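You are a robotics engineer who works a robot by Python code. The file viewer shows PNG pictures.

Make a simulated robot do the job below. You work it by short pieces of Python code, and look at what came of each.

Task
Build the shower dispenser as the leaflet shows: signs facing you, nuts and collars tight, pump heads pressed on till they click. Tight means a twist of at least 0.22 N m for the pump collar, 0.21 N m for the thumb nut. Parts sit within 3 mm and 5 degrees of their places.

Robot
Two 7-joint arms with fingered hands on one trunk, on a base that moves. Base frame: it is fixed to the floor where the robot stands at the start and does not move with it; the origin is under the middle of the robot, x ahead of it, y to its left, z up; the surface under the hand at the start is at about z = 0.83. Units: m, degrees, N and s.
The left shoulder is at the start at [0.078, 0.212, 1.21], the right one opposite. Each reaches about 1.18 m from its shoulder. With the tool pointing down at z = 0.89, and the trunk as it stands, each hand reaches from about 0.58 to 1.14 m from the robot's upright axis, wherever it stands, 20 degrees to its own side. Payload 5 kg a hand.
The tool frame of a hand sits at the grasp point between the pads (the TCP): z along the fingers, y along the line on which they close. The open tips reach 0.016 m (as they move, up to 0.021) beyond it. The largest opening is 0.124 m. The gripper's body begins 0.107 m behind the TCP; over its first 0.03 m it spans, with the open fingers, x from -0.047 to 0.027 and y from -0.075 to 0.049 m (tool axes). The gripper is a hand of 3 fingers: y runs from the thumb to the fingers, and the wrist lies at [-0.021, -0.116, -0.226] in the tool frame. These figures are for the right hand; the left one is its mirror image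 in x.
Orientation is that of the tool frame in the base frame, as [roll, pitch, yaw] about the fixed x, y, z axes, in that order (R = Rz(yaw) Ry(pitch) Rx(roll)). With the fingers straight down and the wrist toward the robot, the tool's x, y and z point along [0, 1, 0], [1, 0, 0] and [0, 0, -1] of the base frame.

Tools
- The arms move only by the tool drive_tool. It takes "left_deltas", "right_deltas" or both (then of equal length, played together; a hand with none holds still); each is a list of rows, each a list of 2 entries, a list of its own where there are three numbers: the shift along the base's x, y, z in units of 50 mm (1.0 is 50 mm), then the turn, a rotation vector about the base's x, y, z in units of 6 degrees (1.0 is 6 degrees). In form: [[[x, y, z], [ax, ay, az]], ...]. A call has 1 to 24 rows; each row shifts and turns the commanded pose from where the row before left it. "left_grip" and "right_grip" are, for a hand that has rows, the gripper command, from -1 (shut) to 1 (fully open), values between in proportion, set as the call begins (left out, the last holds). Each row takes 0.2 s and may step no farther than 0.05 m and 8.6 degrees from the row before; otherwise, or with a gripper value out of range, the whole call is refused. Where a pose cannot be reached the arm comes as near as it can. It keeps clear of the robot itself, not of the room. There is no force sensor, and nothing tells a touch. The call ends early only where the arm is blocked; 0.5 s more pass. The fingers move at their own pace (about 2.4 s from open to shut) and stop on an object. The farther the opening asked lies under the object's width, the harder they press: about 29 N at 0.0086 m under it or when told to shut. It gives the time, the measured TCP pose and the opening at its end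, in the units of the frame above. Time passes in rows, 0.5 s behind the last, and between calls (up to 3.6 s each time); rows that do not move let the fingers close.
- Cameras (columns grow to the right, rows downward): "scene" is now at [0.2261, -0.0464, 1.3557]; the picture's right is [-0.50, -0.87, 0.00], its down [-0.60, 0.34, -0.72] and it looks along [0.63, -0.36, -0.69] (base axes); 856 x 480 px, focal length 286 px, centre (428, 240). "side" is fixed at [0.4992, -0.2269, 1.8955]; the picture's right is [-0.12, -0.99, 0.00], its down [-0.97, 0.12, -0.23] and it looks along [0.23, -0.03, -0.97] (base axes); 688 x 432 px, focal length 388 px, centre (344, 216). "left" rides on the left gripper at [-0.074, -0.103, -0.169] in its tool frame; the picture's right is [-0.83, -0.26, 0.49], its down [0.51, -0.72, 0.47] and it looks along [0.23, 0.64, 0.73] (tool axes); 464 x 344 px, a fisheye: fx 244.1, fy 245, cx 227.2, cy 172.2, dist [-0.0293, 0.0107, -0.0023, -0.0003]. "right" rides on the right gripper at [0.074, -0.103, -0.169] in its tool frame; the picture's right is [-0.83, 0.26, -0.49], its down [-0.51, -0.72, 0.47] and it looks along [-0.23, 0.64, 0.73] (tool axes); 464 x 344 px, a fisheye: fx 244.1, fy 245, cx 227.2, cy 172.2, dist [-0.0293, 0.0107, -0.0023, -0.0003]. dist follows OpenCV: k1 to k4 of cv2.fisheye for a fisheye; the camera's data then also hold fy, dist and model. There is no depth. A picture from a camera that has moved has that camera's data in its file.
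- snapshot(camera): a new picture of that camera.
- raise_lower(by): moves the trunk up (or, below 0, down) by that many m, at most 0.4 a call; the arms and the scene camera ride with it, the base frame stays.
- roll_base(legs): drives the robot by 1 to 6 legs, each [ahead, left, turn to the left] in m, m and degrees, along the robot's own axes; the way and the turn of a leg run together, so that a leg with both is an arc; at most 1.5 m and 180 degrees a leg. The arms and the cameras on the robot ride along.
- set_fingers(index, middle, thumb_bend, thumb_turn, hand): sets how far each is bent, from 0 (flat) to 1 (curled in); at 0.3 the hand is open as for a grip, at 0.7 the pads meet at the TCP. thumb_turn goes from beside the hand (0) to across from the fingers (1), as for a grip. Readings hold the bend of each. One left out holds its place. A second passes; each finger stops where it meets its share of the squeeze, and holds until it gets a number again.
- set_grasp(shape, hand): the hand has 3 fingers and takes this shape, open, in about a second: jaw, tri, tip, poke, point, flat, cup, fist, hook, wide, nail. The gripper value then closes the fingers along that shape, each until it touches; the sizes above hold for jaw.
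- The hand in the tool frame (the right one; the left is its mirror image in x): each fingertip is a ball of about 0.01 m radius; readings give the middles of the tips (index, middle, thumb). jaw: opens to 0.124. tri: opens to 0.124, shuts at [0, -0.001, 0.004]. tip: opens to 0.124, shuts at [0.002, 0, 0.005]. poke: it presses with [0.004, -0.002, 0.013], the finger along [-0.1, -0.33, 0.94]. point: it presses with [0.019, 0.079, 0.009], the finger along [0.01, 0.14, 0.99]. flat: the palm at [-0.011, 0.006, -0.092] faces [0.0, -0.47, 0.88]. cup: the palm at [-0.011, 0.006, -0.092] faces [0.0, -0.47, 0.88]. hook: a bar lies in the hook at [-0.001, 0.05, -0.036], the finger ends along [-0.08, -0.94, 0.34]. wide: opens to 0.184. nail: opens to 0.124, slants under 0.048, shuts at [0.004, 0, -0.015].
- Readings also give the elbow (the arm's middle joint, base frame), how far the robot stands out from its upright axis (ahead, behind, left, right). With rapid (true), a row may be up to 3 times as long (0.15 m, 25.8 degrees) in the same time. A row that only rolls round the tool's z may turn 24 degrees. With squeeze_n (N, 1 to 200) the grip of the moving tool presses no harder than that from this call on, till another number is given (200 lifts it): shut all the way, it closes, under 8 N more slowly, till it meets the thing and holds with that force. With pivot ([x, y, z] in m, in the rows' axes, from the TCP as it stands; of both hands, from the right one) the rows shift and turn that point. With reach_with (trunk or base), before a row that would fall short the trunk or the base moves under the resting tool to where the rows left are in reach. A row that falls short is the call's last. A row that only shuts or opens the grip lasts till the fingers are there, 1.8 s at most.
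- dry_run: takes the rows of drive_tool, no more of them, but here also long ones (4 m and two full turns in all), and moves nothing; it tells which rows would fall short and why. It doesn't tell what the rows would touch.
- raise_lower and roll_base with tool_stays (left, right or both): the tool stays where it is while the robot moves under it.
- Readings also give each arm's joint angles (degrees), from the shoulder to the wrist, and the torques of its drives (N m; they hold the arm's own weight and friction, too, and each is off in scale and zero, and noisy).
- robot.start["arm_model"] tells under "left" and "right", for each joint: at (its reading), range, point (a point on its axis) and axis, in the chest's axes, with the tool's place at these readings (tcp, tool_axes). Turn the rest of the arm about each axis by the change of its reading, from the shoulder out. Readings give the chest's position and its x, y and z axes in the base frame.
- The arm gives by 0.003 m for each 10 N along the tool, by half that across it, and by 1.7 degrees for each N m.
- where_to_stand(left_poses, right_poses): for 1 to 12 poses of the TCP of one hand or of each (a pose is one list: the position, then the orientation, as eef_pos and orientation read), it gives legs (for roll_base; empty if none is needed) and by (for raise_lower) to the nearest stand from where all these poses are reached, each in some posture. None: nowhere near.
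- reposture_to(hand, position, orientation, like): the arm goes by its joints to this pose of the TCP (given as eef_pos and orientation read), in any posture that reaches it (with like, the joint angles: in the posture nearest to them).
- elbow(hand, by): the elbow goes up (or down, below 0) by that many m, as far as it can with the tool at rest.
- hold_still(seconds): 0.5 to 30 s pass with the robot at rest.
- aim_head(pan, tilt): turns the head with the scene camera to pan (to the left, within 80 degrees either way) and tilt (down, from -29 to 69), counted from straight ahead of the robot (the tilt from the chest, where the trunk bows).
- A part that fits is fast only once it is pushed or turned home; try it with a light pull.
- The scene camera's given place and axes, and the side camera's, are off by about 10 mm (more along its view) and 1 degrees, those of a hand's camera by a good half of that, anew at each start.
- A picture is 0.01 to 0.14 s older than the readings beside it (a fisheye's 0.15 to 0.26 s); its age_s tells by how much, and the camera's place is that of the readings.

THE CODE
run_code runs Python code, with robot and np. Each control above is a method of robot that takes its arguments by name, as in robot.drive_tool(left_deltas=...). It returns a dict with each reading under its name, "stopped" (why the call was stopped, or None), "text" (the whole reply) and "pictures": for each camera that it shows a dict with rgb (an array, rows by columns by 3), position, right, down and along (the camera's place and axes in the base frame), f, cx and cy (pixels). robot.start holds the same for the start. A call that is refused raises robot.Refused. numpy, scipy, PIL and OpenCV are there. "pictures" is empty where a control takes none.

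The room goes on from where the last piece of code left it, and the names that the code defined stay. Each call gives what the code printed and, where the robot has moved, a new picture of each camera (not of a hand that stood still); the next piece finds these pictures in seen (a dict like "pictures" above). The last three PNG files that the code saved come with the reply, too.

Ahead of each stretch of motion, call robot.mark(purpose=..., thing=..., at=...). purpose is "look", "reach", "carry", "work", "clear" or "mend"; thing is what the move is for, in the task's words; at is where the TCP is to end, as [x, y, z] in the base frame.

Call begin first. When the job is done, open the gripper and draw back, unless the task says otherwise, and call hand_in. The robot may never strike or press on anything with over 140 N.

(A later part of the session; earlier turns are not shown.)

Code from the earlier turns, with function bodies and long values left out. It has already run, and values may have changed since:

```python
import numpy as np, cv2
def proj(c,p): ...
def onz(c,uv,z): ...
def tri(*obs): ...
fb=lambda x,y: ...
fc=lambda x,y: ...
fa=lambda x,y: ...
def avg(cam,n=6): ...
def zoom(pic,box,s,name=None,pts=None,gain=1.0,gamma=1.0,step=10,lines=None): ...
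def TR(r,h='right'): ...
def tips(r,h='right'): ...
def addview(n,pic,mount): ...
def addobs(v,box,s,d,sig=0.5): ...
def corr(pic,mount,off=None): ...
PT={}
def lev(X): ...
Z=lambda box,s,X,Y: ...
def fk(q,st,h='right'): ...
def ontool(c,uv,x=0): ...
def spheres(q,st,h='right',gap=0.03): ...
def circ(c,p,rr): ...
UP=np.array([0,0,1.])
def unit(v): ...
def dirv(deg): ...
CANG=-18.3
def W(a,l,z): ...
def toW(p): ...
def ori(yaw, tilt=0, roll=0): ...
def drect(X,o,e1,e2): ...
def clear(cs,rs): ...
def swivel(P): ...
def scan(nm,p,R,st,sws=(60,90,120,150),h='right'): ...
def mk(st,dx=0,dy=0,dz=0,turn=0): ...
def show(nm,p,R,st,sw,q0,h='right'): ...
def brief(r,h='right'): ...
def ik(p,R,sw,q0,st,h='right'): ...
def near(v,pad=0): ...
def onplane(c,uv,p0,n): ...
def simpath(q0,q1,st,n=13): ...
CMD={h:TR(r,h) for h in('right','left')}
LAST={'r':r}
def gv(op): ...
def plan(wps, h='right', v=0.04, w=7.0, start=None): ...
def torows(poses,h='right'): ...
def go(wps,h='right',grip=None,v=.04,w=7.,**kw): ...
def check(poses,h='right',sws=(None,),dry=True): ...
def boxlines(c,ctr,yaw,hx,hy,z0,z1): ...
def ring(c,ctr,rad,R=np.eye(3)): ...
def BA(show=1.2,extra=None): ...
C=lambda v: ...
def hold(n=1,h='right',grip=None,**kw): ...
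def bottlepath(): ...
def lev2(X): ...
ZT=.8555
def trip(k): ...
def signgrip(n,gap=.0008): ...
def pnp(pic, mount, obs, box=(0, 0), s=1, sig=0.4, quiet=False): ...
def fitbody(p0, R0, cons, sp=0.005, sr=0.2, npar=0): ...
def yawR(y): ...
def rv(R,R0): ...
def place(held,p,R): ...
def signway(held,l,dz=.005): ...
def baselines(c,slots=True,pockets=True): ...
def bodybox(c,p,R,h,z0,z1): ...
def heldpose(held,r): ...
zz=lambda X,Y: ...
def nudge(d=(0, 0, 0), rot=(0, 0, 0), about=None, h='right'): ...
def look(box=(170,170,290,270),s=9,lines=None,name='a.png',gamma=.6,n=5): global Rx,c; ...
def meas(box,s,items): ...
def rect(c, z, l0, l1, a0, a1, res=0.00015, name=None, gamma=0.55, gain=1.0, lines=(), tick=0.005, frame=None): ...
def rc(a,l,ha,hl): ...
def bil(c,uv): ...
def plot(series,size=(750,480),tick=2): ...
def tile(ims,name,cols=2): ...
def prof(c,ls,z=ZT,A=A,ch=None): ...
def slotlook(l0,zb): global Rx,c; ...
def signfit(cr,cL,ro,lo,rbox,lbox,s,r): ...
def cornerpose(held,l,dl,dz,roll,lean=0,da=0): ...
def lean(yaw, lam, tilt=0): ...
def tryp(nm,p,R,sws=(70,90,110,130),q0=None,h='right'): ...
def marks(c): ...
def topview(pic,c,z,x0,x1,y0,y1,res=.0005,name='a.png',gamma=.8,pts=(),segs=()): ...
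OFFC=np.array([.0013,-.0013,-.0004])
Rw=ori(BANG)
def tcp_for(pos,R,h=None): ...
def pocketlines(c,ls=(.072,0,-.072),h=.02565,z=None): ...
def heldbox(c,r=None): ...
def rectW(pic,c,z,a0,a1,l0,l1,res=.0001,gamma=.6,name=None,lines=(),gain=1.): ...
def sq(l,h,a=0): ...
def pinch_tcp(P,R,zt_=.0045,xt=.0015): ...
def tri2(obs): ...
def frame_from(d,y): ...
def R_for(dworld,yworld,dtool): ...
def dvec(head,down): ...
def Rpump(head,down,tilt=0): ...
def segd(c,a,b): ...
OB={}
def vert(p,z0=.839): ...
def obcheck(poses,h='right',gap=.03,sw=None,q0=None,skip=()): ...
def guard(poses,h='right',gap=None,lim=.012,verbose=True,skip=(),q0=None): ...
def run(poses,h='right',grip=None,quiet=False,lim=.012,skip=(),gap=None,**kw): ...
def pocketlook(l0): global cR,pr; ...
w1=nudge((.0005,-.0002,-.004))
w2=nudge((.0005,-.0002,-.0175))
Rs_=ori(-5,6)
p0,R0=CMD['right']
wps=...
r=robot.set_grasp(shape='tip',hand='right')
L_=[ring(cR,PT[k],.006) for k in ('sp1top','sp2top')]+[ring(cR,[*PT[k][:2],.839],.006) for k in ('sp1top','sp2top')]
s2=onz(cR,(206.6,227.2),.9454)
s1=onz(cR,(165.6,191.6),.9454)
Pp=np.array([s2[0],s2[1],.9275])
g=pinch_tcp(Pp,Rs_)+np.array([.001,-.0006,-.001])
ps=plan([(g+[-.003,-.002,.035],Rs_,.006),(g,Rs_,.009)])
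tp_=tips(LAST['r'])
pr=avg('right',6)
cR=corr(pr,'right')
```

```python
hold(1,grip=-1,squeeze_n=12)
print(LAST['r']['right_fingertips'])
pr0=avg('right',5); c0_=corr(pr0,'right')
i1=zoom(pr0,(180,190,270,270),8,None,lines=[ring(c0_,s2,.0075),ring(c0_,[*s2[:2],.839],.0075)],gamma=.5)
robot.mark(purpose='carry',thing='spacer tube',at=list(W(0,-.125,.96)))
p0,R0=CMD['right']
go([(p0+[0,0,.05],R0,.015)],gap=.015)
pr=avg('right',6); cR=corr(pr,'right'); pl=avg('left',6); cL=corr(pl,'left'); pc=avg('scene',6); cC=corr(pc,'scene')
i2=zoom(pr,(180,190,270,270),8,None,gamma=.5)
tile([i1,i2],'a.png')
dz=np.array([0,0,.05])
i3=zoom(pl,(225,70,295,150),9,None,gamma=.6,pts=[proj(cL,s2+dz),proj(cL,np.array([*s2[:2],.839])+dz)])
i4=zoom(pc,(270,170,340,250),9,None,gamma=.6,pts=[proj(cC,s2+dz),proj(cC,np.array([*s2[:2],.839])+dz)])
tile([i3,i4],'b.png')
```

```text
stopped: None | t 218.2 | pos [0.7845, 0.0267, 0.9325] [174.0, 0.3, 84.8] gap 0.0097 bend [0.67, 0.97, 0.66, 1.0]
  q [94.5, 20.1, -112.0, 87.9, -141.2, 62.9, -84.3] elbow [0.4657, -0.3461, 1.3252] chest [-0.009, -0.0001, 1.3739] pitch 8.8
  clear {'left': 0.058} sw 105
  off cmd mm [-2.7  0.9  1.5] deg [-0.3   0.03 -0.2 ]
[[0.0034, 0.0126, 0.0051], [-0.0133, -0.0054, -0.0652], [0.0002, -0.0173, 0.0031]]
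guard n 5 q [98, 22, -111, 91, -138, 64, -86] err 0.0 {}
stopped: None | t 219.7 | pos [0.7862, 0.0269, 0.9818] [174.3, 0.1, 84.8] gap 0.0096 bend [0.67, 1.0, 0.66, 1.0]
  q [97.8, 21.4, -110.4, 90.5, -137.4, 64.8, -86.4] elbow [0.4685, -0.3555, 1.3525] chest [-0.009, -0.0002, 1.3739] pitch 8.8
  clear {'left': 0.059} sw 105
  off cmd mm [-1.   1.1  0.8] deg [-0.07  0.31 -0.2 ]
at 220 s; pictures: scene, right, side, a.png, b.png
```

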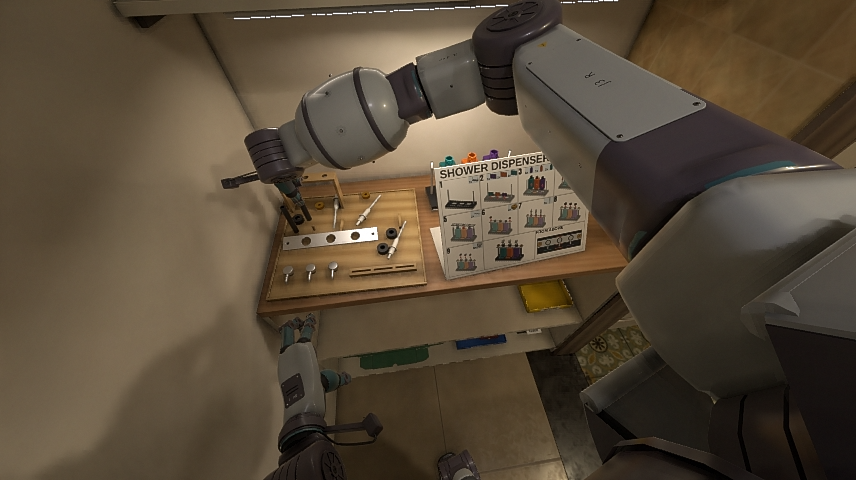

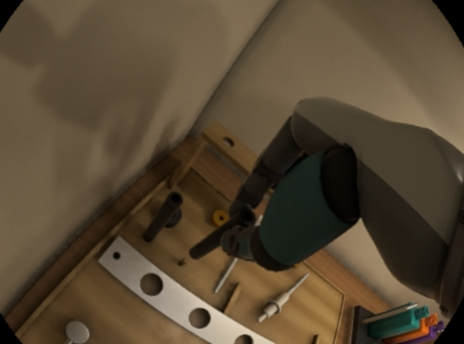

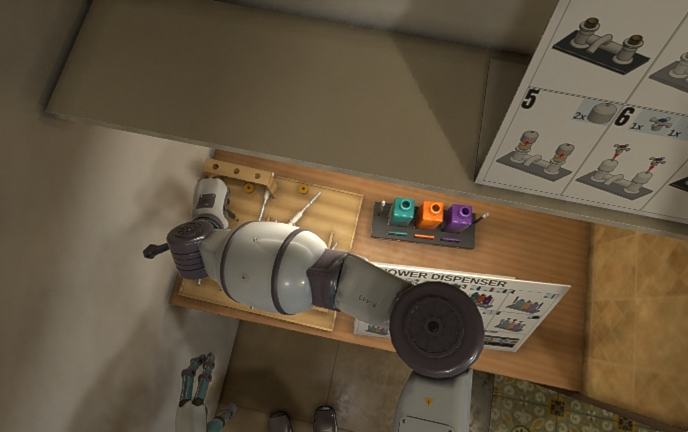

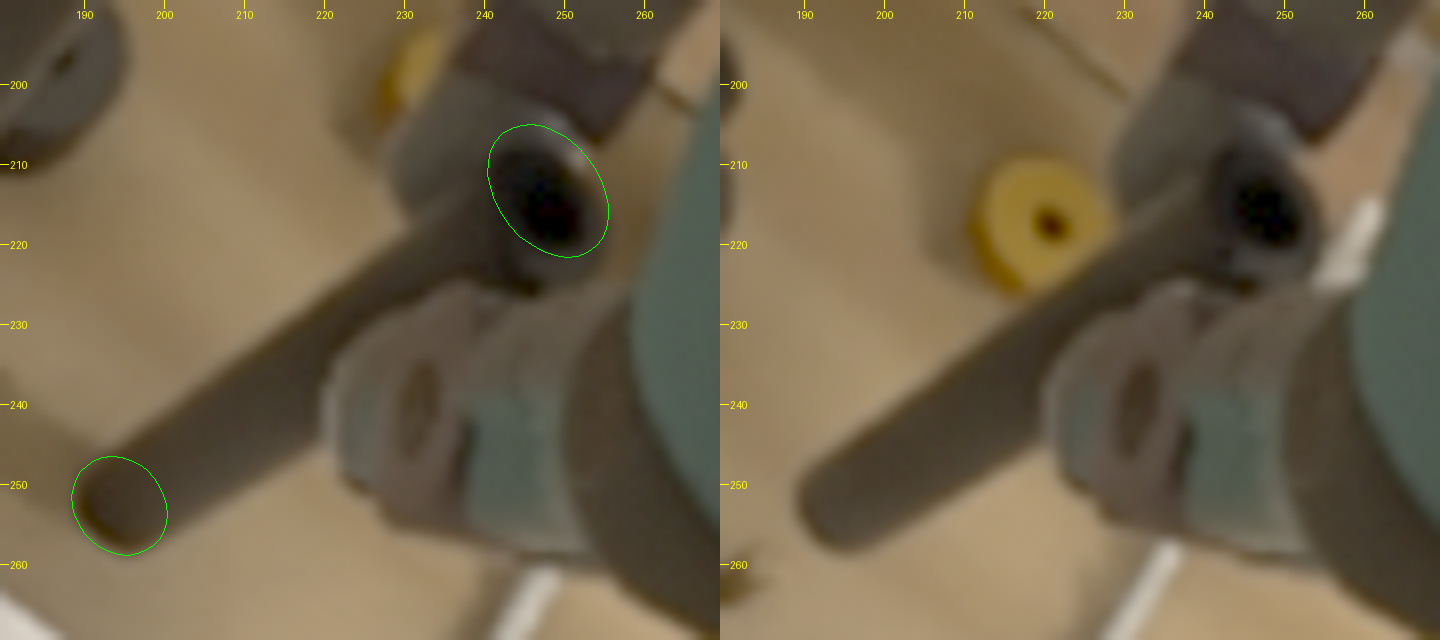

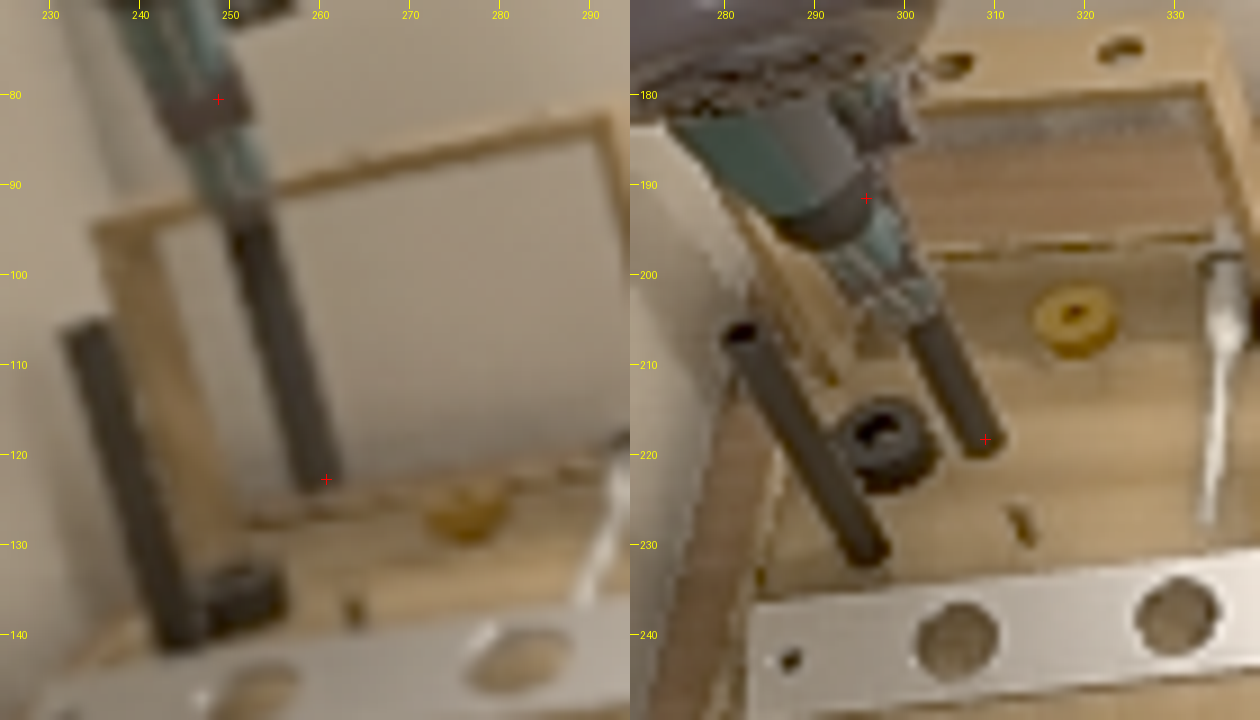

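```python
def held_from(c,r,uvtop,ztop,uvbot,zbot):
    p,R=TR(r); T=(onz(c,uvtop,ztop)-p)@R; B=(onz(c,uvbot,zbot)-p)@R
    return dict(top=T,bot=B,d=(B-T)/np.linalg.norm(B-T),L=np.linalg.norm(B-T))
dzl=TR(LAST['r'])[0][2]-.9325
hs=held_from(cR,LAST['r'],(247.7,216),.9454+dzl,(194.7,252.4),.839+dzl); print(hs, TR(LAST['r'])[1]@hs['d'])
def R_down(yaw,d): return frame_from([0,0,-1],dirv(yaw))@frame_from(d,[0,1,0]).T
st=LAST['r']; qc=np.array(st['right_joint angles'],float)
for l0 in (-.125,.125):
  for yaw in (10,0,-14,-30,-45,-60):
    R=R_down(yaw,hs['d']); p=W(0,l0,.986+.022)-R@hs['bot']
    out=[]
    for sw in (95,105,115):
        q,e,_=ik(p,R,sw,[100,60,-118,95,-120,45,-110],st); cl_=clear(*spheres(q,st,'right',.015))
        out.append('%d: J7 %d e%.0f sh %.3f rt %.3f'%(sw,q[6],e,cl_['shelf'],cl_['right']))
    print(l0,yaw,np.round(p[2],3),' | '.join(out))
```

```text
{'top': array([ 0.0024, -0.0026, -0.0132]), 'bot': array([ 0.0027, -0.0102,  0.0929]), 'd': array([ 0.003 , -0.0718,  0.9974]), 'L': np.float64(0.10644073679084683)} [ 0.0276 -0.0013 -0.9996]
-0.125 10 1.101 95: J7 -172 e55 sh 0.001 rt 0.057 | 105: J7 -172 e61 sh 0.001 rt 0.063 | 115: J7 -172 e178 sh -0.049 rt 0.077
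-0.125 0 1.101 95: J7 -163 e0 sh 0.000 rt 0.062 | 105: J7 -161 e0 sh 0.000 rt 0.067 | 115: J7 -160 e201 sh -0.036 rt 0.078
-0.125 -14 1.101 95: J7 -139 e0 sh 0.002 rt 0.072 | 105: J7 -135 e0 sh 0.001 rt 0.072 | 115: J7 -131 e201 sh -0.036 rt 0.084
-0.125 -30 1.101 95: J7 -118 e0 sh 0.002 rt 0.068 | 105: J7 -112 e0 sh 0.001 rt 0.069 | 115: J7 -106 e203 sh -0.036 rt 0.085
-0.125 -45 1.101 95: J7 -102 e0 sh -0.002 rt 0.065 | 105: J7 -97 e0 sh -0.002 rt 0.069 | 115: J7 -91 e59 sh -0.031 rt 0.085
-0.125 -60 1.101 95: J7 -89 e0 sh -0.007 rt 0.071 | 105: J7 -84 e0 sh -0.007 rt 0.077 | 115: J7 -79 e0 sh -0.007 rt 0.093
0.125 10 1.101 95: J7 -144 e0 sh -0.002 rt 0.104 | 105: J7 -140 e0 sh -0.003 rt 0.114 | 115: J7 -136 e0 sh -0.003 rt 0.133
0.125 0 1.101 95: J7 -129 e0 sh 0.001 rt 0.109 | 105: J7 -124 e0 sh 0.001 rt 0.119 | 115: J7 -118 e0 sh 0.000 rt 0.139
0.125 -14 1.101 95: J7 -112 e0 sh 0.007 rt 0.121 | 105: J7 -107 e0 sh 0.007 rt 0.132 | 115: J7 -101 e0 sh 0.006 rt 0.153
0.125 -30 1.101 95: J7 -96 e0 sh 0.009 rt 0.144 | 105: J7 -91 e0 sh 0.009 rt 0.155 | 115: J7 -86 e0 sh 0.008 rt 0.175
0.125 -45 1.101 95: J7 -84 e0 sh 0.005 rt 0.170 | 105: J7 -79 e0 sh 0.005 rt 0.181 | 115: J7 -74 e0 sh 0.005 rt 0.201
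0.125 -60 1.101 95: J7 -72 e0 sh -0.003 rt 0.199 | 105: J7 -67 e0 sh -0.003 rt 0.210 | 115: J7 -64 e0 sh -0.003 rt 0.229
at 220 s; pictures: none, as the robot has not moved
```

```python
def R_tilt(yaw,d,lean_deg,lean_head):
    dd=-UP*np.cos(np.radians(lean_deg))-dirv(lean_head)*np.sin(np.radians(lean_deg))
    return frame_from(dd,dirv(yaw))@frame_from(d,[0,1,0]).T
for l0 in (-.125,):
  for yaw in (-14,-25,-35):
    for hv,ld in ((.004,0),(.004,3),(.004,6),(.015,6),(.015,10),(-.005,0)):
      R=R_tilt(yaw,hs['d'],ld,CANG+180); p=W(0,l0,.986+hv)-R@hs['bot']
      out=[]
      for sw in (80,105):
        q,e,_=ik(p,R,sw,[100,60,-118,95,-120,45,-110],st); cs_,rs_=spheres(q,st,'right',.015)
        ds=[clear(c_[None],np.array([r_]))['shelf'] for c_,r_ in zip(cs_,rs_)]
        i=int(np.argmin(ds)); out.append('%d: J7 %d sh %.3f #%d %s next %.3f lf %.3f'%(sw,q[6],ds[i],i,np.round(toW(cs_[i]),3),sorted(ds)[2],clear(cs_,rs_)['leaf']))
      print(yaw,hv,ld,' | '.join(out))
```

```text
-14 0.004 0 80: J7 -146 sh 0.019 #0 [-0.123 -0.158  1.305] next 0.064 lf 0.110 | 105: J7 -134 sh 0.017 #0 [-0.122 -0.156  1.306] next 0.050 lf 0.110
-14 0.004 3 80: J7 -144 sh 0.032 #0 [-0.139 -0.156  1.298] next 0.078 lf 0.101 | 105: J7 -129 sh 0.030 #0 [-0.138 -0.154  1.3  ] next 0.066 lf 0.101
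-14 0.004 6 80: J7 -141 sh 0.047 #0 [-0.155 -0.155  1.291] next 0.086 lf 0.093 | 105: J7 -124 sh 0.044 #0 [-0.153 -0.152  1.293] next 0.083 lf 0.093
-14 0.015 6 80: J7 -141 sh 0.038 #0 [-0.155 -0.155  1.302] next 0.075 lf 0.098 | 105: J7 -125 sh 0.036 #0 [-0.153 -0.152  1.304] next 0.075 lf 0.098
-14 0.015 10 80: J7 -138 sh 0.060 #0 [-0.175 -0.153  1.291] next 0.088 lf 0.087 | 105: J7 -120 sh -0.033 #14 [-0.071 -0.118  1.373] next -0.029 lf 0.224
-14 -0.005 0 80: J7 -146 sh 0.028 #0 [-0.123 -0.158  1.296] next 0.069 lf 0.107 | 105: J7 -133 sh 0.026 #0 [-0.122 -0.156  1.297] next 0.055 lf 0.107
-25 0.004 0 80: J7 -131 sh 0.019 #0 [-0.125 -0.132  1.306] next 0.065 lf 0.110 | 105: J7 -118 sh 0.017 #0 [-0.123 -0.13   1.307] next 0.051 lf 0.110
-25 0.004 3 80: J7 -129 sh 0.033 #0 [-0.141 -0.13   1.299] next 0.079 lf 0.102 | 105: J7 -113 sh 0.031 #0 [-0.139 -0.128  1.301] next 0.067 lf 0.102
-25 0.004 6 80: J7 -127 sh 0.048 #0 [-0.157 -0.129  1.292] next 0.087 lf 0.094 | 105: J7 -109 sh 0.046 #0 [-0.155 -0.126  1.293] next 0.084 lf 0.094
-25 0.015 6 80: J7 -127 sh 0.040 #0 [-0.157 -0.129  1.303] next 0.076 lf 0.098 | 105: J7 -110 sh 0.038 #0 [-0.155 -0.126  1.304] next 0.076 lf 0.098
-25 0.015 10 80: J7 -124 sh 0.062 #0 [-0.177 -0.126  1.292] next 0.090 lf 0.087 | 105: J7 -103 sh 0.060 #0 [-0.175 -0.123  1.293] next 0.090 lf 0.087
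-25 -0.005 0 80: J7 -131 sh 0.027 #0 [-0.125 -0.132  1.297] next 0.071 lf 0.107 | 105: J7 -117 sh 0.026 #0 [-0.123 -0.13   1.298] next 0.056 lf 0.107
-35 0.004 0 80: J7 -120 sh 0.018 #0 [-0.123 -0.109  1.307] next 0.063 lf 0.112 | 105: J7 -106 sh 0.016 #0 [-0.121 -0.107  1.308] next 0.049 lf 0.112
-35 0.004 3 80: J7 -118 sh 0.031 #0 [-0.139 -0.107  1.3  ] next 0.079 lf 0.104 | 105: J7 -102 sh 0.030 #0 [-0.137 -0.105  1.301] next 0.065 lf 0.104
-35 0.004 6 80: J7 -115 sh 0.047 #0 [-0.154 -0.105  1.293] next 0.087 lf 0.096 | 105: J7 -98 sh 0.045 #0 [-0.153 -0.102  1.294] next 0.082 lf 0.096
-35 0.015 6 80: J7 -116 sh 0.038 #0 [-0.155 -0.105  1.304] next 0.076 lf 0.100 | 105: J7 -98 sh 0.037 #0 [-0.153 -0.102  1.305] next 0.076 lf 0.100
-35 0.015 10 80: J7 -112 sh 0.061 #0 [-0.175 -0.103  1.292] next 0.090 lf 0.089 | 105: J7 -93 sh 0.059 #0 [-0.173 -0.099  1.293] next 0.090 lf 0.089
-35 -0.005 0 80: J7 -120 sh 0.026 #0 [-0.123 -0.109  1.298] next 0.069 lf 0.109 | 105: J7 -105 sh 0.025 #0 [-0.121 -0.106  1.299] next 0.054 lf 0.109
at 220 s; pictures: none, as the robot has not moved
```

```python
def sp_pose(bot,yaw,ld): 
    R=R_tilt(yaw,hs['d'],ld,CANG+180); return np.array(bot)-R@hs['bot']+OFFC,R
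p0,R0=CMD['right']
ZS=.9858
wps=[(*sp_pose([.765,-.04,.955],-8,3),.04),(*sp_pose(W(-.04,.2,.995),-15,5),.045),(*sp_pose(W(-.035,-.08,1.0),-20,5),.045),(*sp_pose(W(-.008,-.122,ZS+.015),-20,3.5),.02),(*sp_pose(W(0,-.125,ZS+.014),-20,3),.008,1)]
ps=plan(wps)
for p,R in ps[::2]: print(np.round(toW(p+R@hs['bot']),3),end=' ')
print()
run(ps,gap=.015,lim=.015)
print(LAST['r']['right_joint torques'])
def studlook(l0,box=(170,225,225,280)):
    global pr,cR,pc,cC,bw
    pr=avg('right',8); cR=corr(pr,'right'); pc=avg('scene',8); cC=corr(pc,'scene')
    p,R=TR(LAST['r']); bw=p+R@hs['bot']; print('bottom (W)',np.round(toW(bw),4))
    S=W(0,l0,ZS)
    L_=[ring(cR,S,.0035),ring(cR,W(0,l0,ZT),.0035),ring(cR,bw,.0072)]
    i1=zoom(pr,box,14,None,gamma=.6,lines=L_,step=5); i2=zoom(pr,box,14,None,gamma=.6,step=5)
    tile([i1,i2],'a.png')
    u_=proj(cC,S); bx=(int(u_[0])-15,int(u_[1])-25,int(u_[0])+15,int(u_[1])+15)
    i3=zoom(pc,bx,18,None,gamma=.8,pts=[proj(cC,S),proj(cC,bw)],step=5); i4=zoom(pc,bx,18,None,gamma=.8,step=5)
    tile([i3,i4],'b.png')
studlook(-.125,(150,235,215,300))
```

```text
[-0.058  0.501  0.897] [-0.06   0.446  0.945] [-0.054  0.367  0.967] [-0.046  0.281  0.981] [-0.039  0.195  0.994] [-0.037  0.108  0.996] [-0.035  0.021  0.998] [-0.033 -0.063  0.999] [-0.017 -0.107  1.   ] [-0.001 -0.125  1.   ] 
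guard n 20 q [115, 80, -116, 99, -125, 48, -125] err 0.0 {'shelf': (0.022, 19)}
stopped: None | t 224.2 | pos [0.6883, -0.6046, 1.0932] [173.0, 0.1, 70.0] gap 0.0095 bend [0.67, 1.0, 0.66, 1.0]
  q [112.6, 79.9, -115.2, 98.8, -125.0, 47.8, -124.5] elbow [0.1275, -0.6772, 1.3918] chest [-0.0108, 0.0002, 1.3767] pitch 8.1
  clear {'shelf': 0.023, 'back': 0.069, 'right': 0.074} sw 99
  off cmd mm [-1.7  1.6  0.3] deg [0.02 0.11 0.02]
[25.67, -12.24, 13.9, -1.74, -0.4, -0.26, 0.52]
bottom (W) [-0.0007 -0.1248  0.9997]
at 224 s; pictures: scene, right, side, a.png, b.png
```

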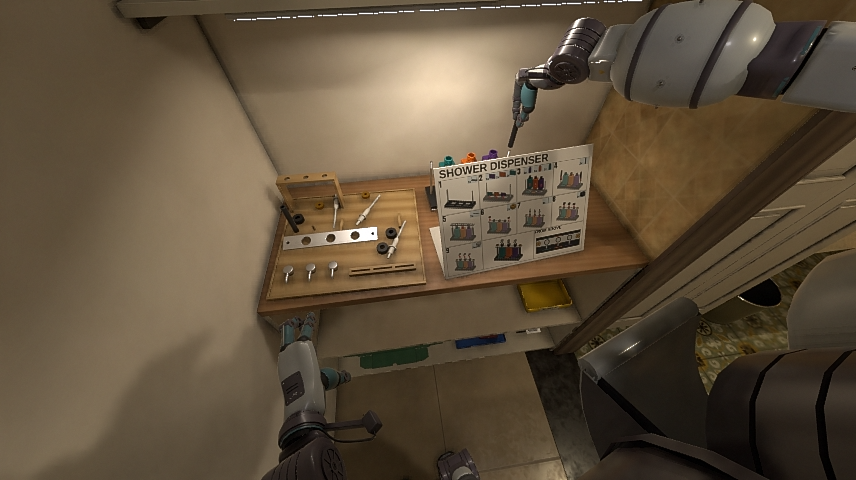

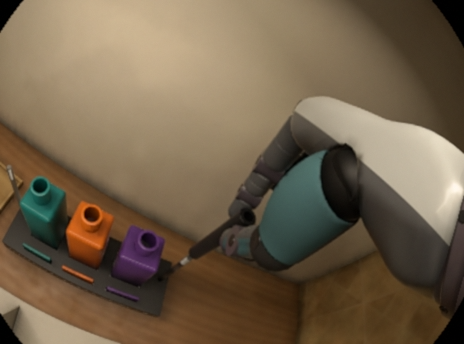

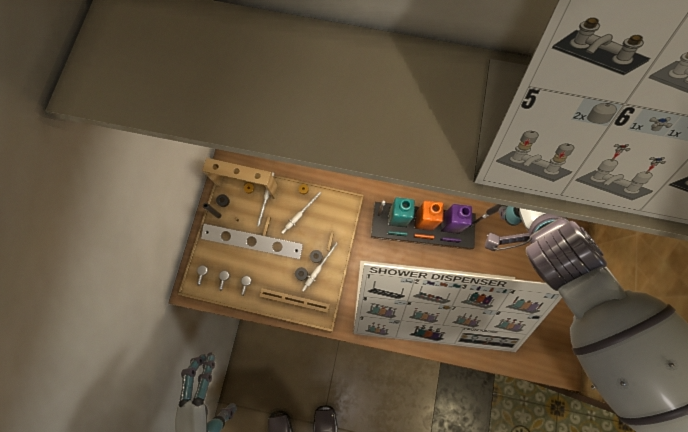

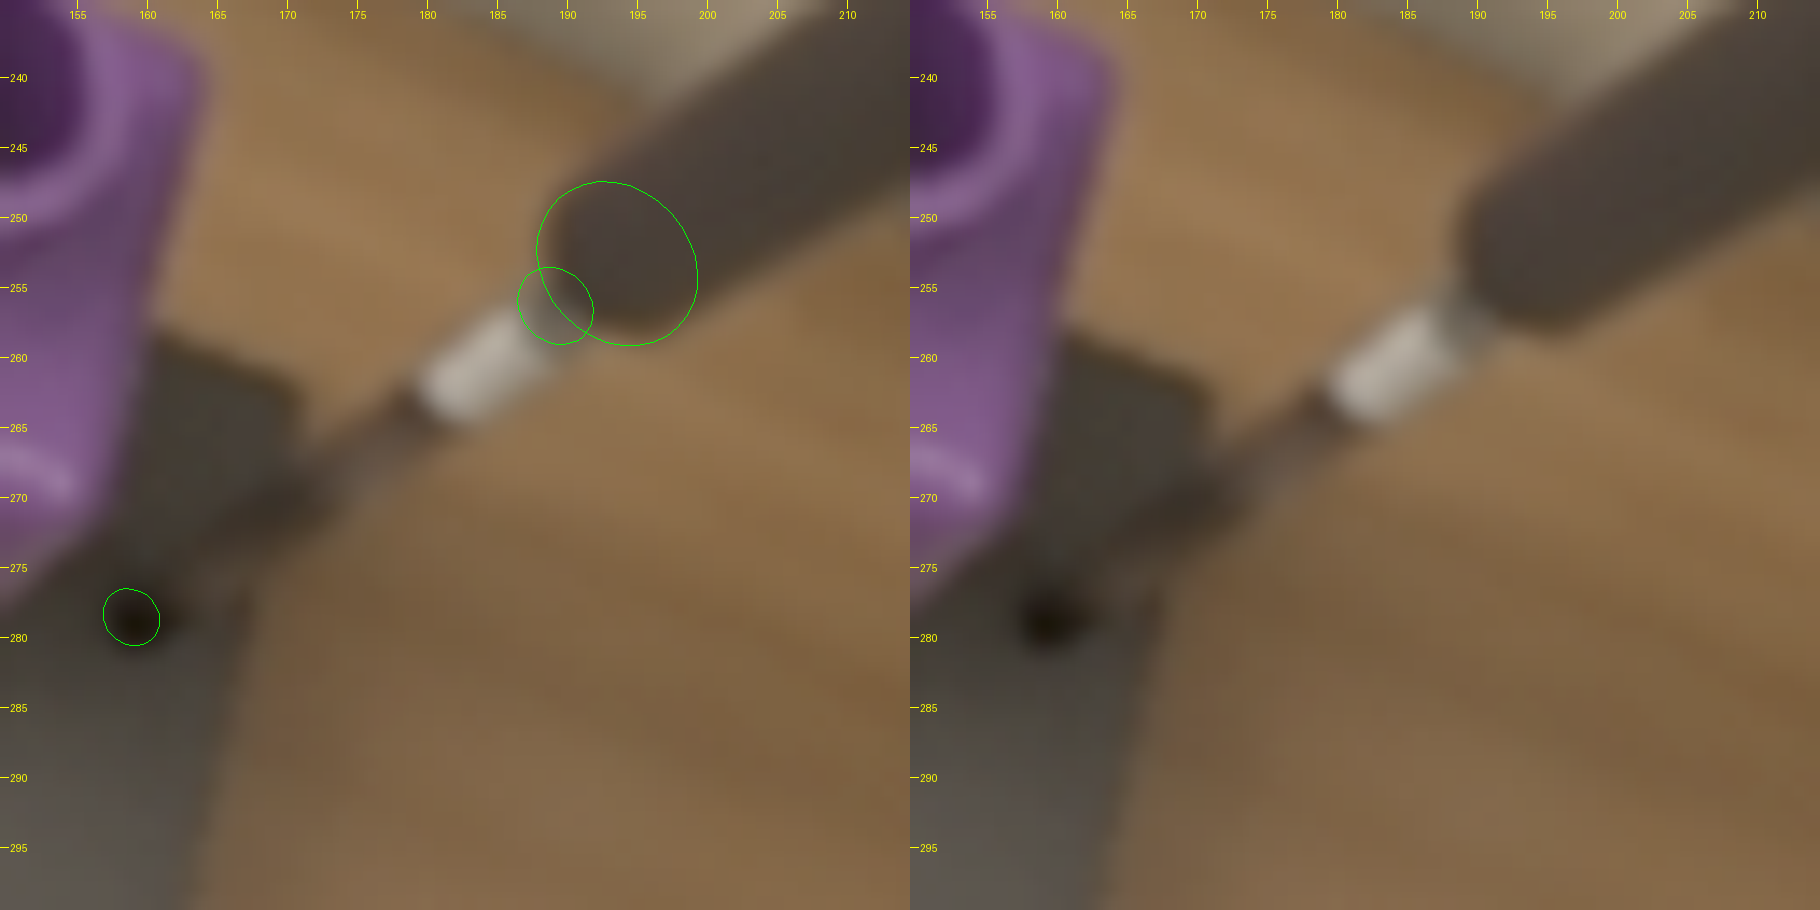

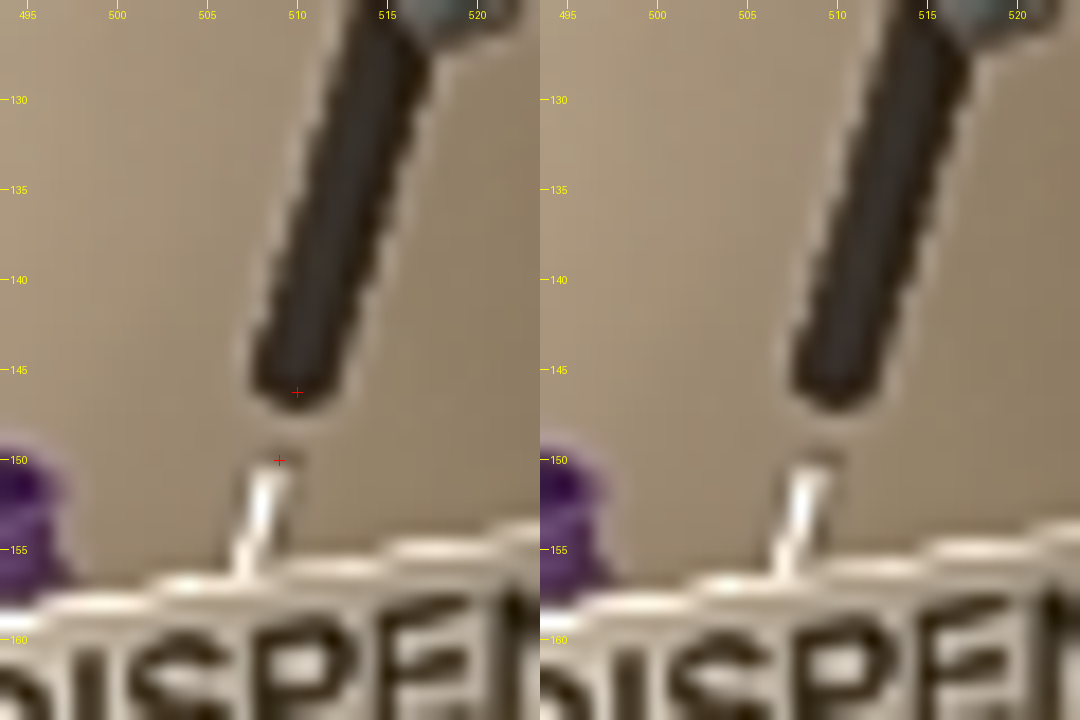

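```python
def edgefit(pic,p0,p1,halfw=9,n=12,ch=None,sign=-1):
    # centre line of a bar between p0 and p1: returns offsets of both edges at stations
    p0=np.array(p0,float); p1=np.array(p1,float); u_=(p1-p0)/np.linalg.norm(p1-p0); nn=np.array([-u_[1],u_[0]])
    g=np.asarray(pic['rgb'],np.float32); g=g.mean(2) if ch is None else g@np.array(ch,np.float32)
    s=np.arange(-halfw,halfw,.05); out=[]
    for k in np.linspace(0,1,n):
        P=p0+(p1-p0)*k+s[:,None]*nn
        v=cv2.remap(g,P[:,0].astype(np.float32)[None],P[:,1].astype(np.float32)[None],cv2.INTER_CUBIC)[0]
        d=np.convolve(np.gradient(v),np.ones(15)/15,'same'); m=len(s)//2
        e1=s[np.argmax(sign*d[:m])]; e2=s[m+np.argmax(-sign*d[m:])]
        out.append((e1,e2))
    return np.array(out),nn
p,R=TR(LAST['r']); dW=R@hs['d']
o,nn=edgefit(pr,proj(cR,bw-.004*dW),proj(cR,bw-.035*dW)); print('spacer edges',o.mean(0),'centre',o.mean(),o.mean(1).round(2),nn)
S=W(0,-.125,ZS)
o2,nn2=edgefit(pr,proj(cR,S-[0,0,.008]),proj(cR,S-[0,0,.022]),6,6,ch=[-1,0,1],sign=1); print('stud',o2.mean(0),o2.mean(),nn2)
print('px',proj(cR,S),proj(cR,bw))
print('stud',toW(onz(cR,(189.2,256.8),ZS)),'spacer',toW(onz(cR,(193.9,252.9),bw[2])))
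print('scene: px',proj(cC,S),proj(cC,bw))
o,nn=edgefit(pc,proj(cC,bw-.004*dW),proj(cC,bw-.035*dW),5); print('spacer edges',o.mean(0),'centre',o.mean(),nn)
print('azimuth hand',np.degrees(np.arctan2(*(S-cR['position'])[1::-1])))
```

```text
spacer edges [-6.8958  6.4792] centre -0.2083333333332084 [-0.42 -0.2   0.13  0.28  0.13 -0.2  -0.5  -0.42 -0.57 -0.4  -0.07 -0.22] [0.5588 0.8293]
stud [-3.7917  2.825 ] -0.4833333333333531 [-0.5973 -0.802 ]
px [189.1937 256.3496] [193.6469 253.3104]
stud [-0.0006 -0.1251  0.9858] spacer [-0.0001 -0.125   0.9997]
scene: px [509.0072 150.0557] [510.0281 146.2996]
spacer edges [-2.8833  2.1375] centre -0.3729166666666832 [0.963  0.2694]
azimuth hand -50.23691716058793
at 224 s; pictures: none, as the robot has not moved
```

```python
w1=nudge((-.0004,-.0001,-.011)); w2=nudge((-.0004,-.0001,-.020))
go([(*w1,.004),(*w2,.002)],gap=.015,quiet=True); brief(LAST['r']); print(TR(LAST['r'])[0]-CMD['right'][0],LAST['r']['right_joint torques'])
studlook(-.125,(160,205,260,285))
```

```text
stopped: None | t 226.1 | pos [0.6884, -0.6039, 1.0748] [173.0, 0.1, 70.0] gap 0.0095 bend [0.67, 1.0, 0.66, 1.0]
  q [110.7, 79.5, -115.5, 98.4, -126.7, 46.1, -122.6] elbow [0.1274, -0.6751, 1.3848] chest [-0.0106, 0.0003, 1.3767] pitch 8.2
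  clear {'leaf': 0.098, 'shelf': 0.039, 'back': 0.069, 'right': 0.073} sw 101
[-0.0012  0.0023  0.0019] [25.71, -11.62, 13.65, -2.17, -0.4, -0.41, 0.32]
bottom (W) [-0.0008 -0.1241  0.9813]
at 226 s; pictures: scene, right, side, b.png
```

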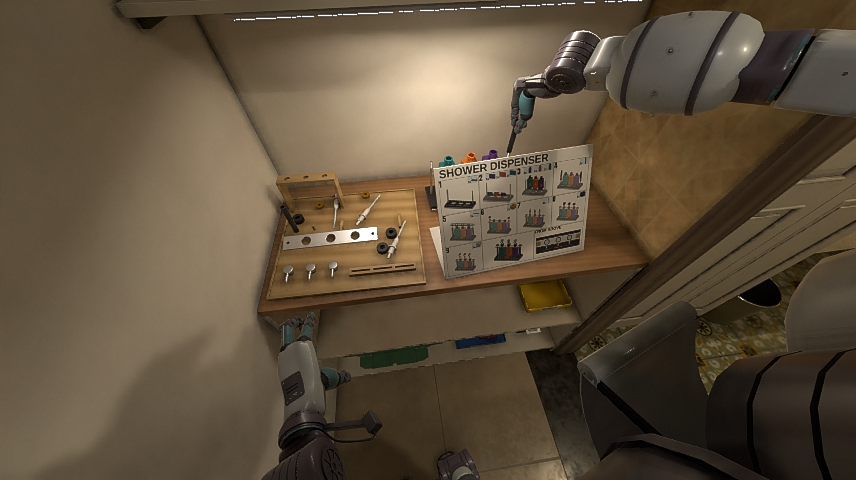

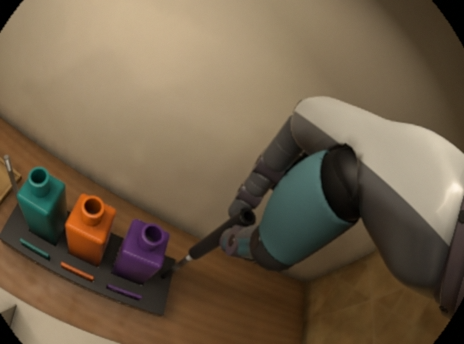

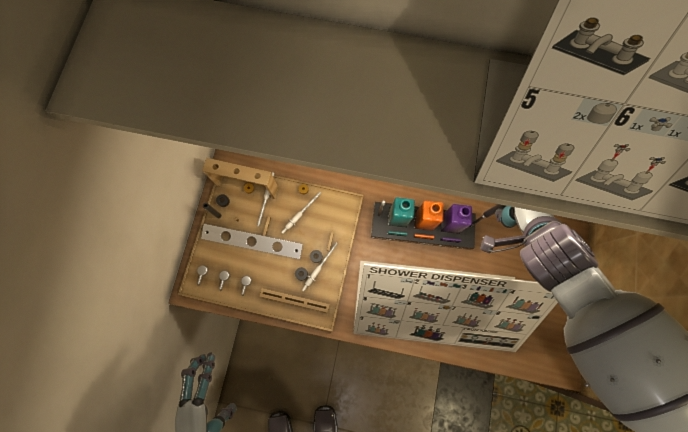

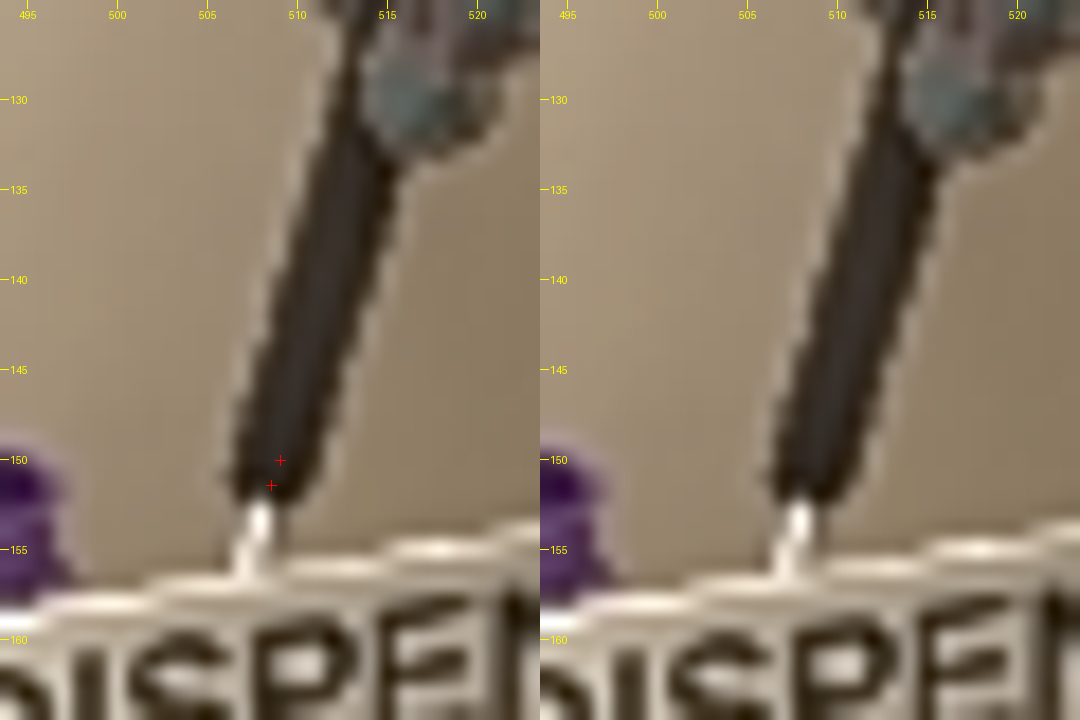

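```python
p0,R0=CMD['right']; b0=p0+R0@hs['bot']
def sp_cmd(dz,yaw,ld):
    R=R_tilt(yaw,hs['d'],ld,CANG+180); return b0+[0,0,dz]-R@hs['bot'],R
go([(*sp_cmd(-.006,-20,1.5),.003,1),(*sp_cmd(-.016,-20,0),.005,1),(*sp_cmd(-.065,-20,0),.012)],gap=.015,quiet=True); brief(LAST['r']); print(TR(LAST['r'])[0]-CMD['right'][0],LAST['r']['right_joint torques'],LAST['r']['right_fingertips'])
pr=avg('right',6); cR=corr(pr,'right'); p,R=TR(LAST['r']); bw=p+R@hs['bot']; tw=p+R@hs['top']; print(toW(bw),toW(tw))
zoom(pr,(130,190,270,300),8,'a.png',gamma=.6,lines=[ring(cR,bw,.007),ring(cR,tw,.007),ring(cR,W(0,-.125,ZT),.0035)]+pocketlines(cR))
```

```text
stopped: None | t 228.4 | pos [0.693, -0.606, 1.0096] [175.8, 0.2, 70.0] gap 0.0095 bend [0.67, 1.0, 0.66, 1.0]
  q [104.8, 76.3, -116.2, 94.0, -126.9, 41.8, -120.7] elbow [0.1552, -0.6699, 1.3763] chest [-0.0107, 0.0003, 1.3767] pitch 8.1
  clear {'leaf': 0.079, 'shelf': 0.089, 'back': 0.06, 'right': 0.067} sw 105
[-0.0013  0.0017  0.0018] [27.67, -5.91, 13.72, -2.68, -0.53, -0.37, 0.43] [[0.0034, 0.0126, 0.0051], [-0.0126, -0.0026, -0.0708], [0.0002, -0.0173, 0.0031]]
[-0.0003 -0.1248  0.9162] [-0.0005 -0.1247  1.0226]
at 228 s; pictures: scene, right, side, a.png
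```

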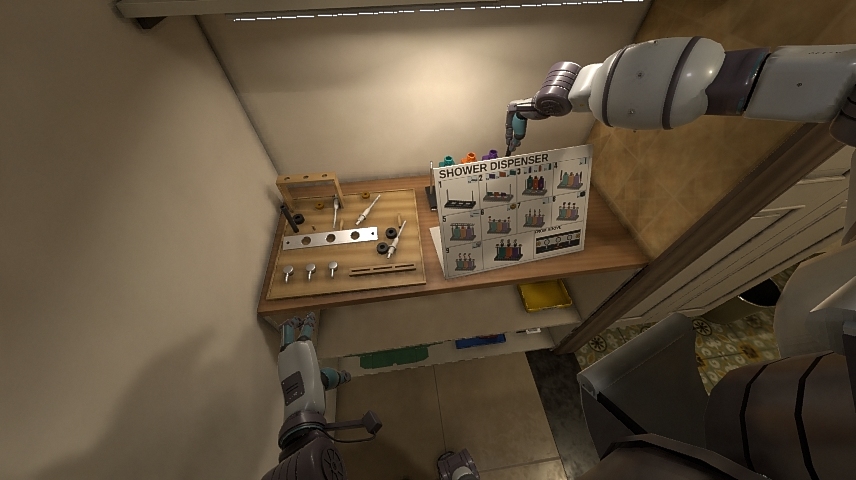

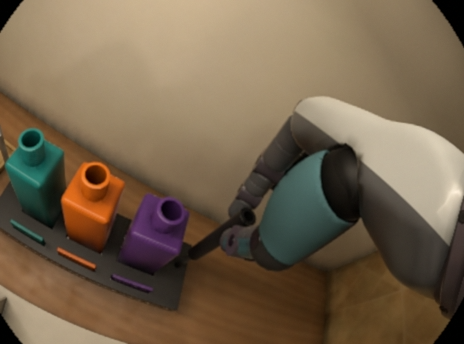

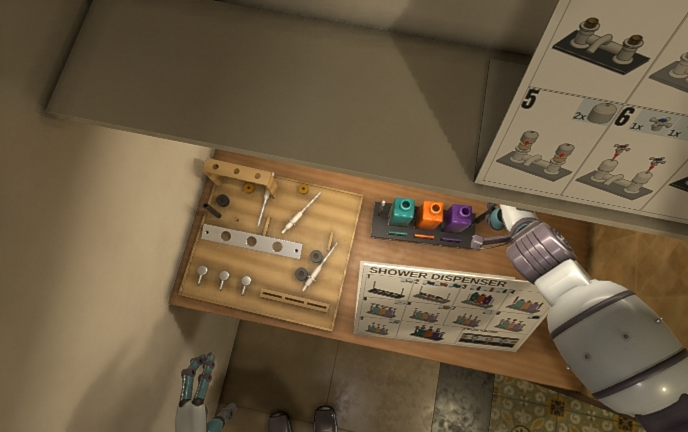

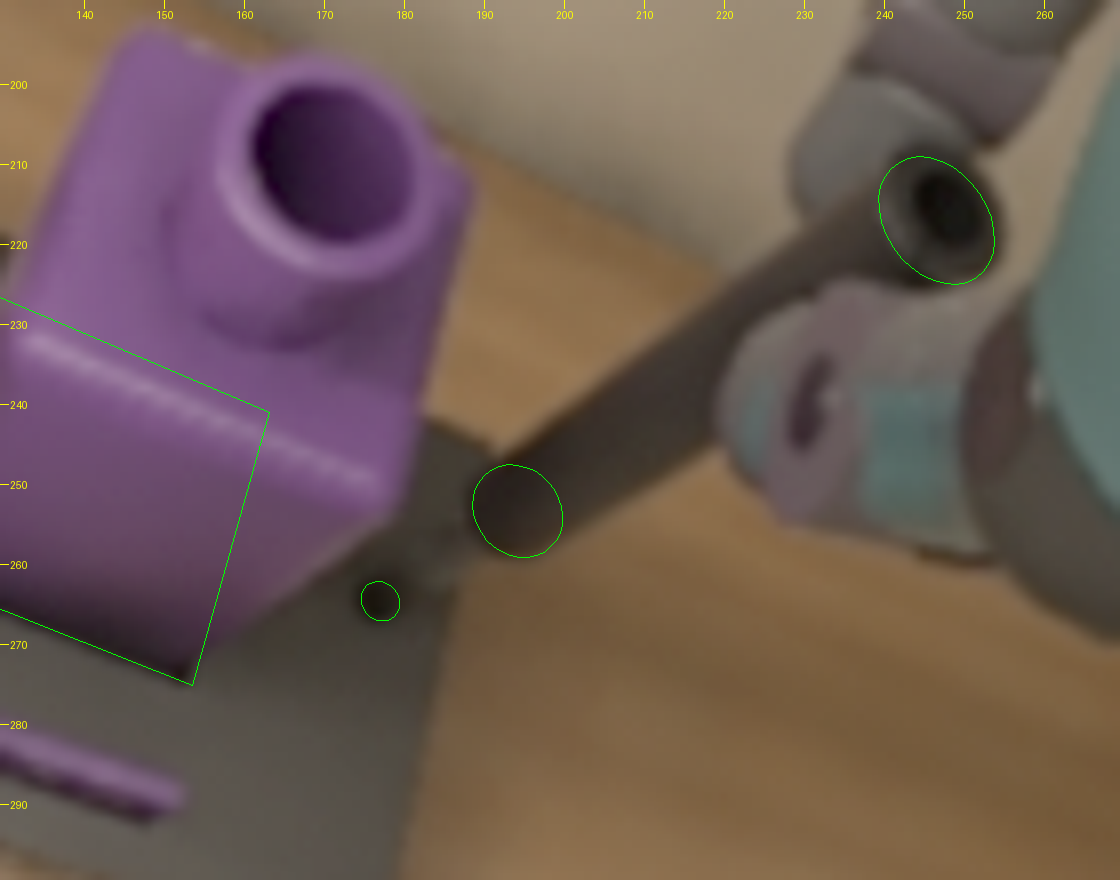

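```python
go([(*sp_cmd(-.122,-20,0),.012)],gap=.015,quiet=True,skip=('studR','purple','purpleN')); brief(LAST['r']); print(LAST['r']['right_joint torques'])
robot.mark(purpose='clear',thing='spacer tube',at=list(W(0,-.125,1.02)))
hold(1,grip=gv(.036),quiet=True)
st=LAST['r']
for yaw in (5,12,20,28):
    for roll in (0,6):
        R=ori(yaw,5,roll); p=pinch_tcp([s1[0],s1[1],.9245],R)
        q,e,_=ik(p,R,103,[95,20,-112,88,-141,62,-84],st); cs_,rs_=spheres(q,st,'right',.035)
        ds=[clear(c_[None],np.array([r_]))['left'] for c_,r_ in zip(cs_,rs_)]
        rk_=min((segd(cs_,*OB[k][:2])-rs_-OB[k][2]).min() for k in ('rackF','rackL'))
        print(yaw,roll,np.round(q),round(e),'left %.3f #%d rack %.3f'%(min(ds),np.argmin(ds),rk_))
pr=avg('right',4); cR=corr(pr,'right')
zoom(pr,(130,170,290,300),7,'a.png',gamma=.6)
```

```text
stopped: None | t 230.2 | pos [0.6925, -0.6056, 0.9532] [175.7, 0.2, 70.0] gap 0.009 bend [0.67, 1.0, 0.66, 1.0]
  q [100.9, 73.7, -119.2, 91.2, -132.2, 36.6, -114.0] elbow [0.1724, -0.658, 1.363] chest [-0.011, 0.0004, 1.3768] pitch 8.1
  clear {'leaf': 0.023, 'back': 0.06, 'right': 0.067} sw 110
[28.71, -3.01, 12.22, -2.72, -0.35, -0.2, 0.53]
5 0 [  92.   16. -109.   81. -139.   55.  -96.] 0 left 0.030 #17 rack 0.062
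5 6 [  91.   19. -109.   82. -139.   49.  -93.] 0 left 0.047 #17 rack 0.058
12 0 [  92.   18. -109.   81. -138.   49. -103.] 0 left 0.038 #16 rack 0.062
12 6 [  91.   20. -109.   81. -136.   44. -101.] 0 left 0.046 #16 rack 0.057
20 0 [  92.   19. -109.   80. -135.   43. -112.] 0 left 0.036 #16 rack 0.062
20 6 [  91.   21. -109.   80. -131.   38. -112.] 0 left 0.044 #16 rack 0.056
28 0 [  91.   20. -109.   79. -130.   37. -123.] 0 left 0.034 #16 rack 0.063
28 6 [  91.   21. -108.   78. -123.   32. -126.] 0 left 0.041 #16 rack 0.056
at 232 s; pictures: scene, right, side, a.png
```

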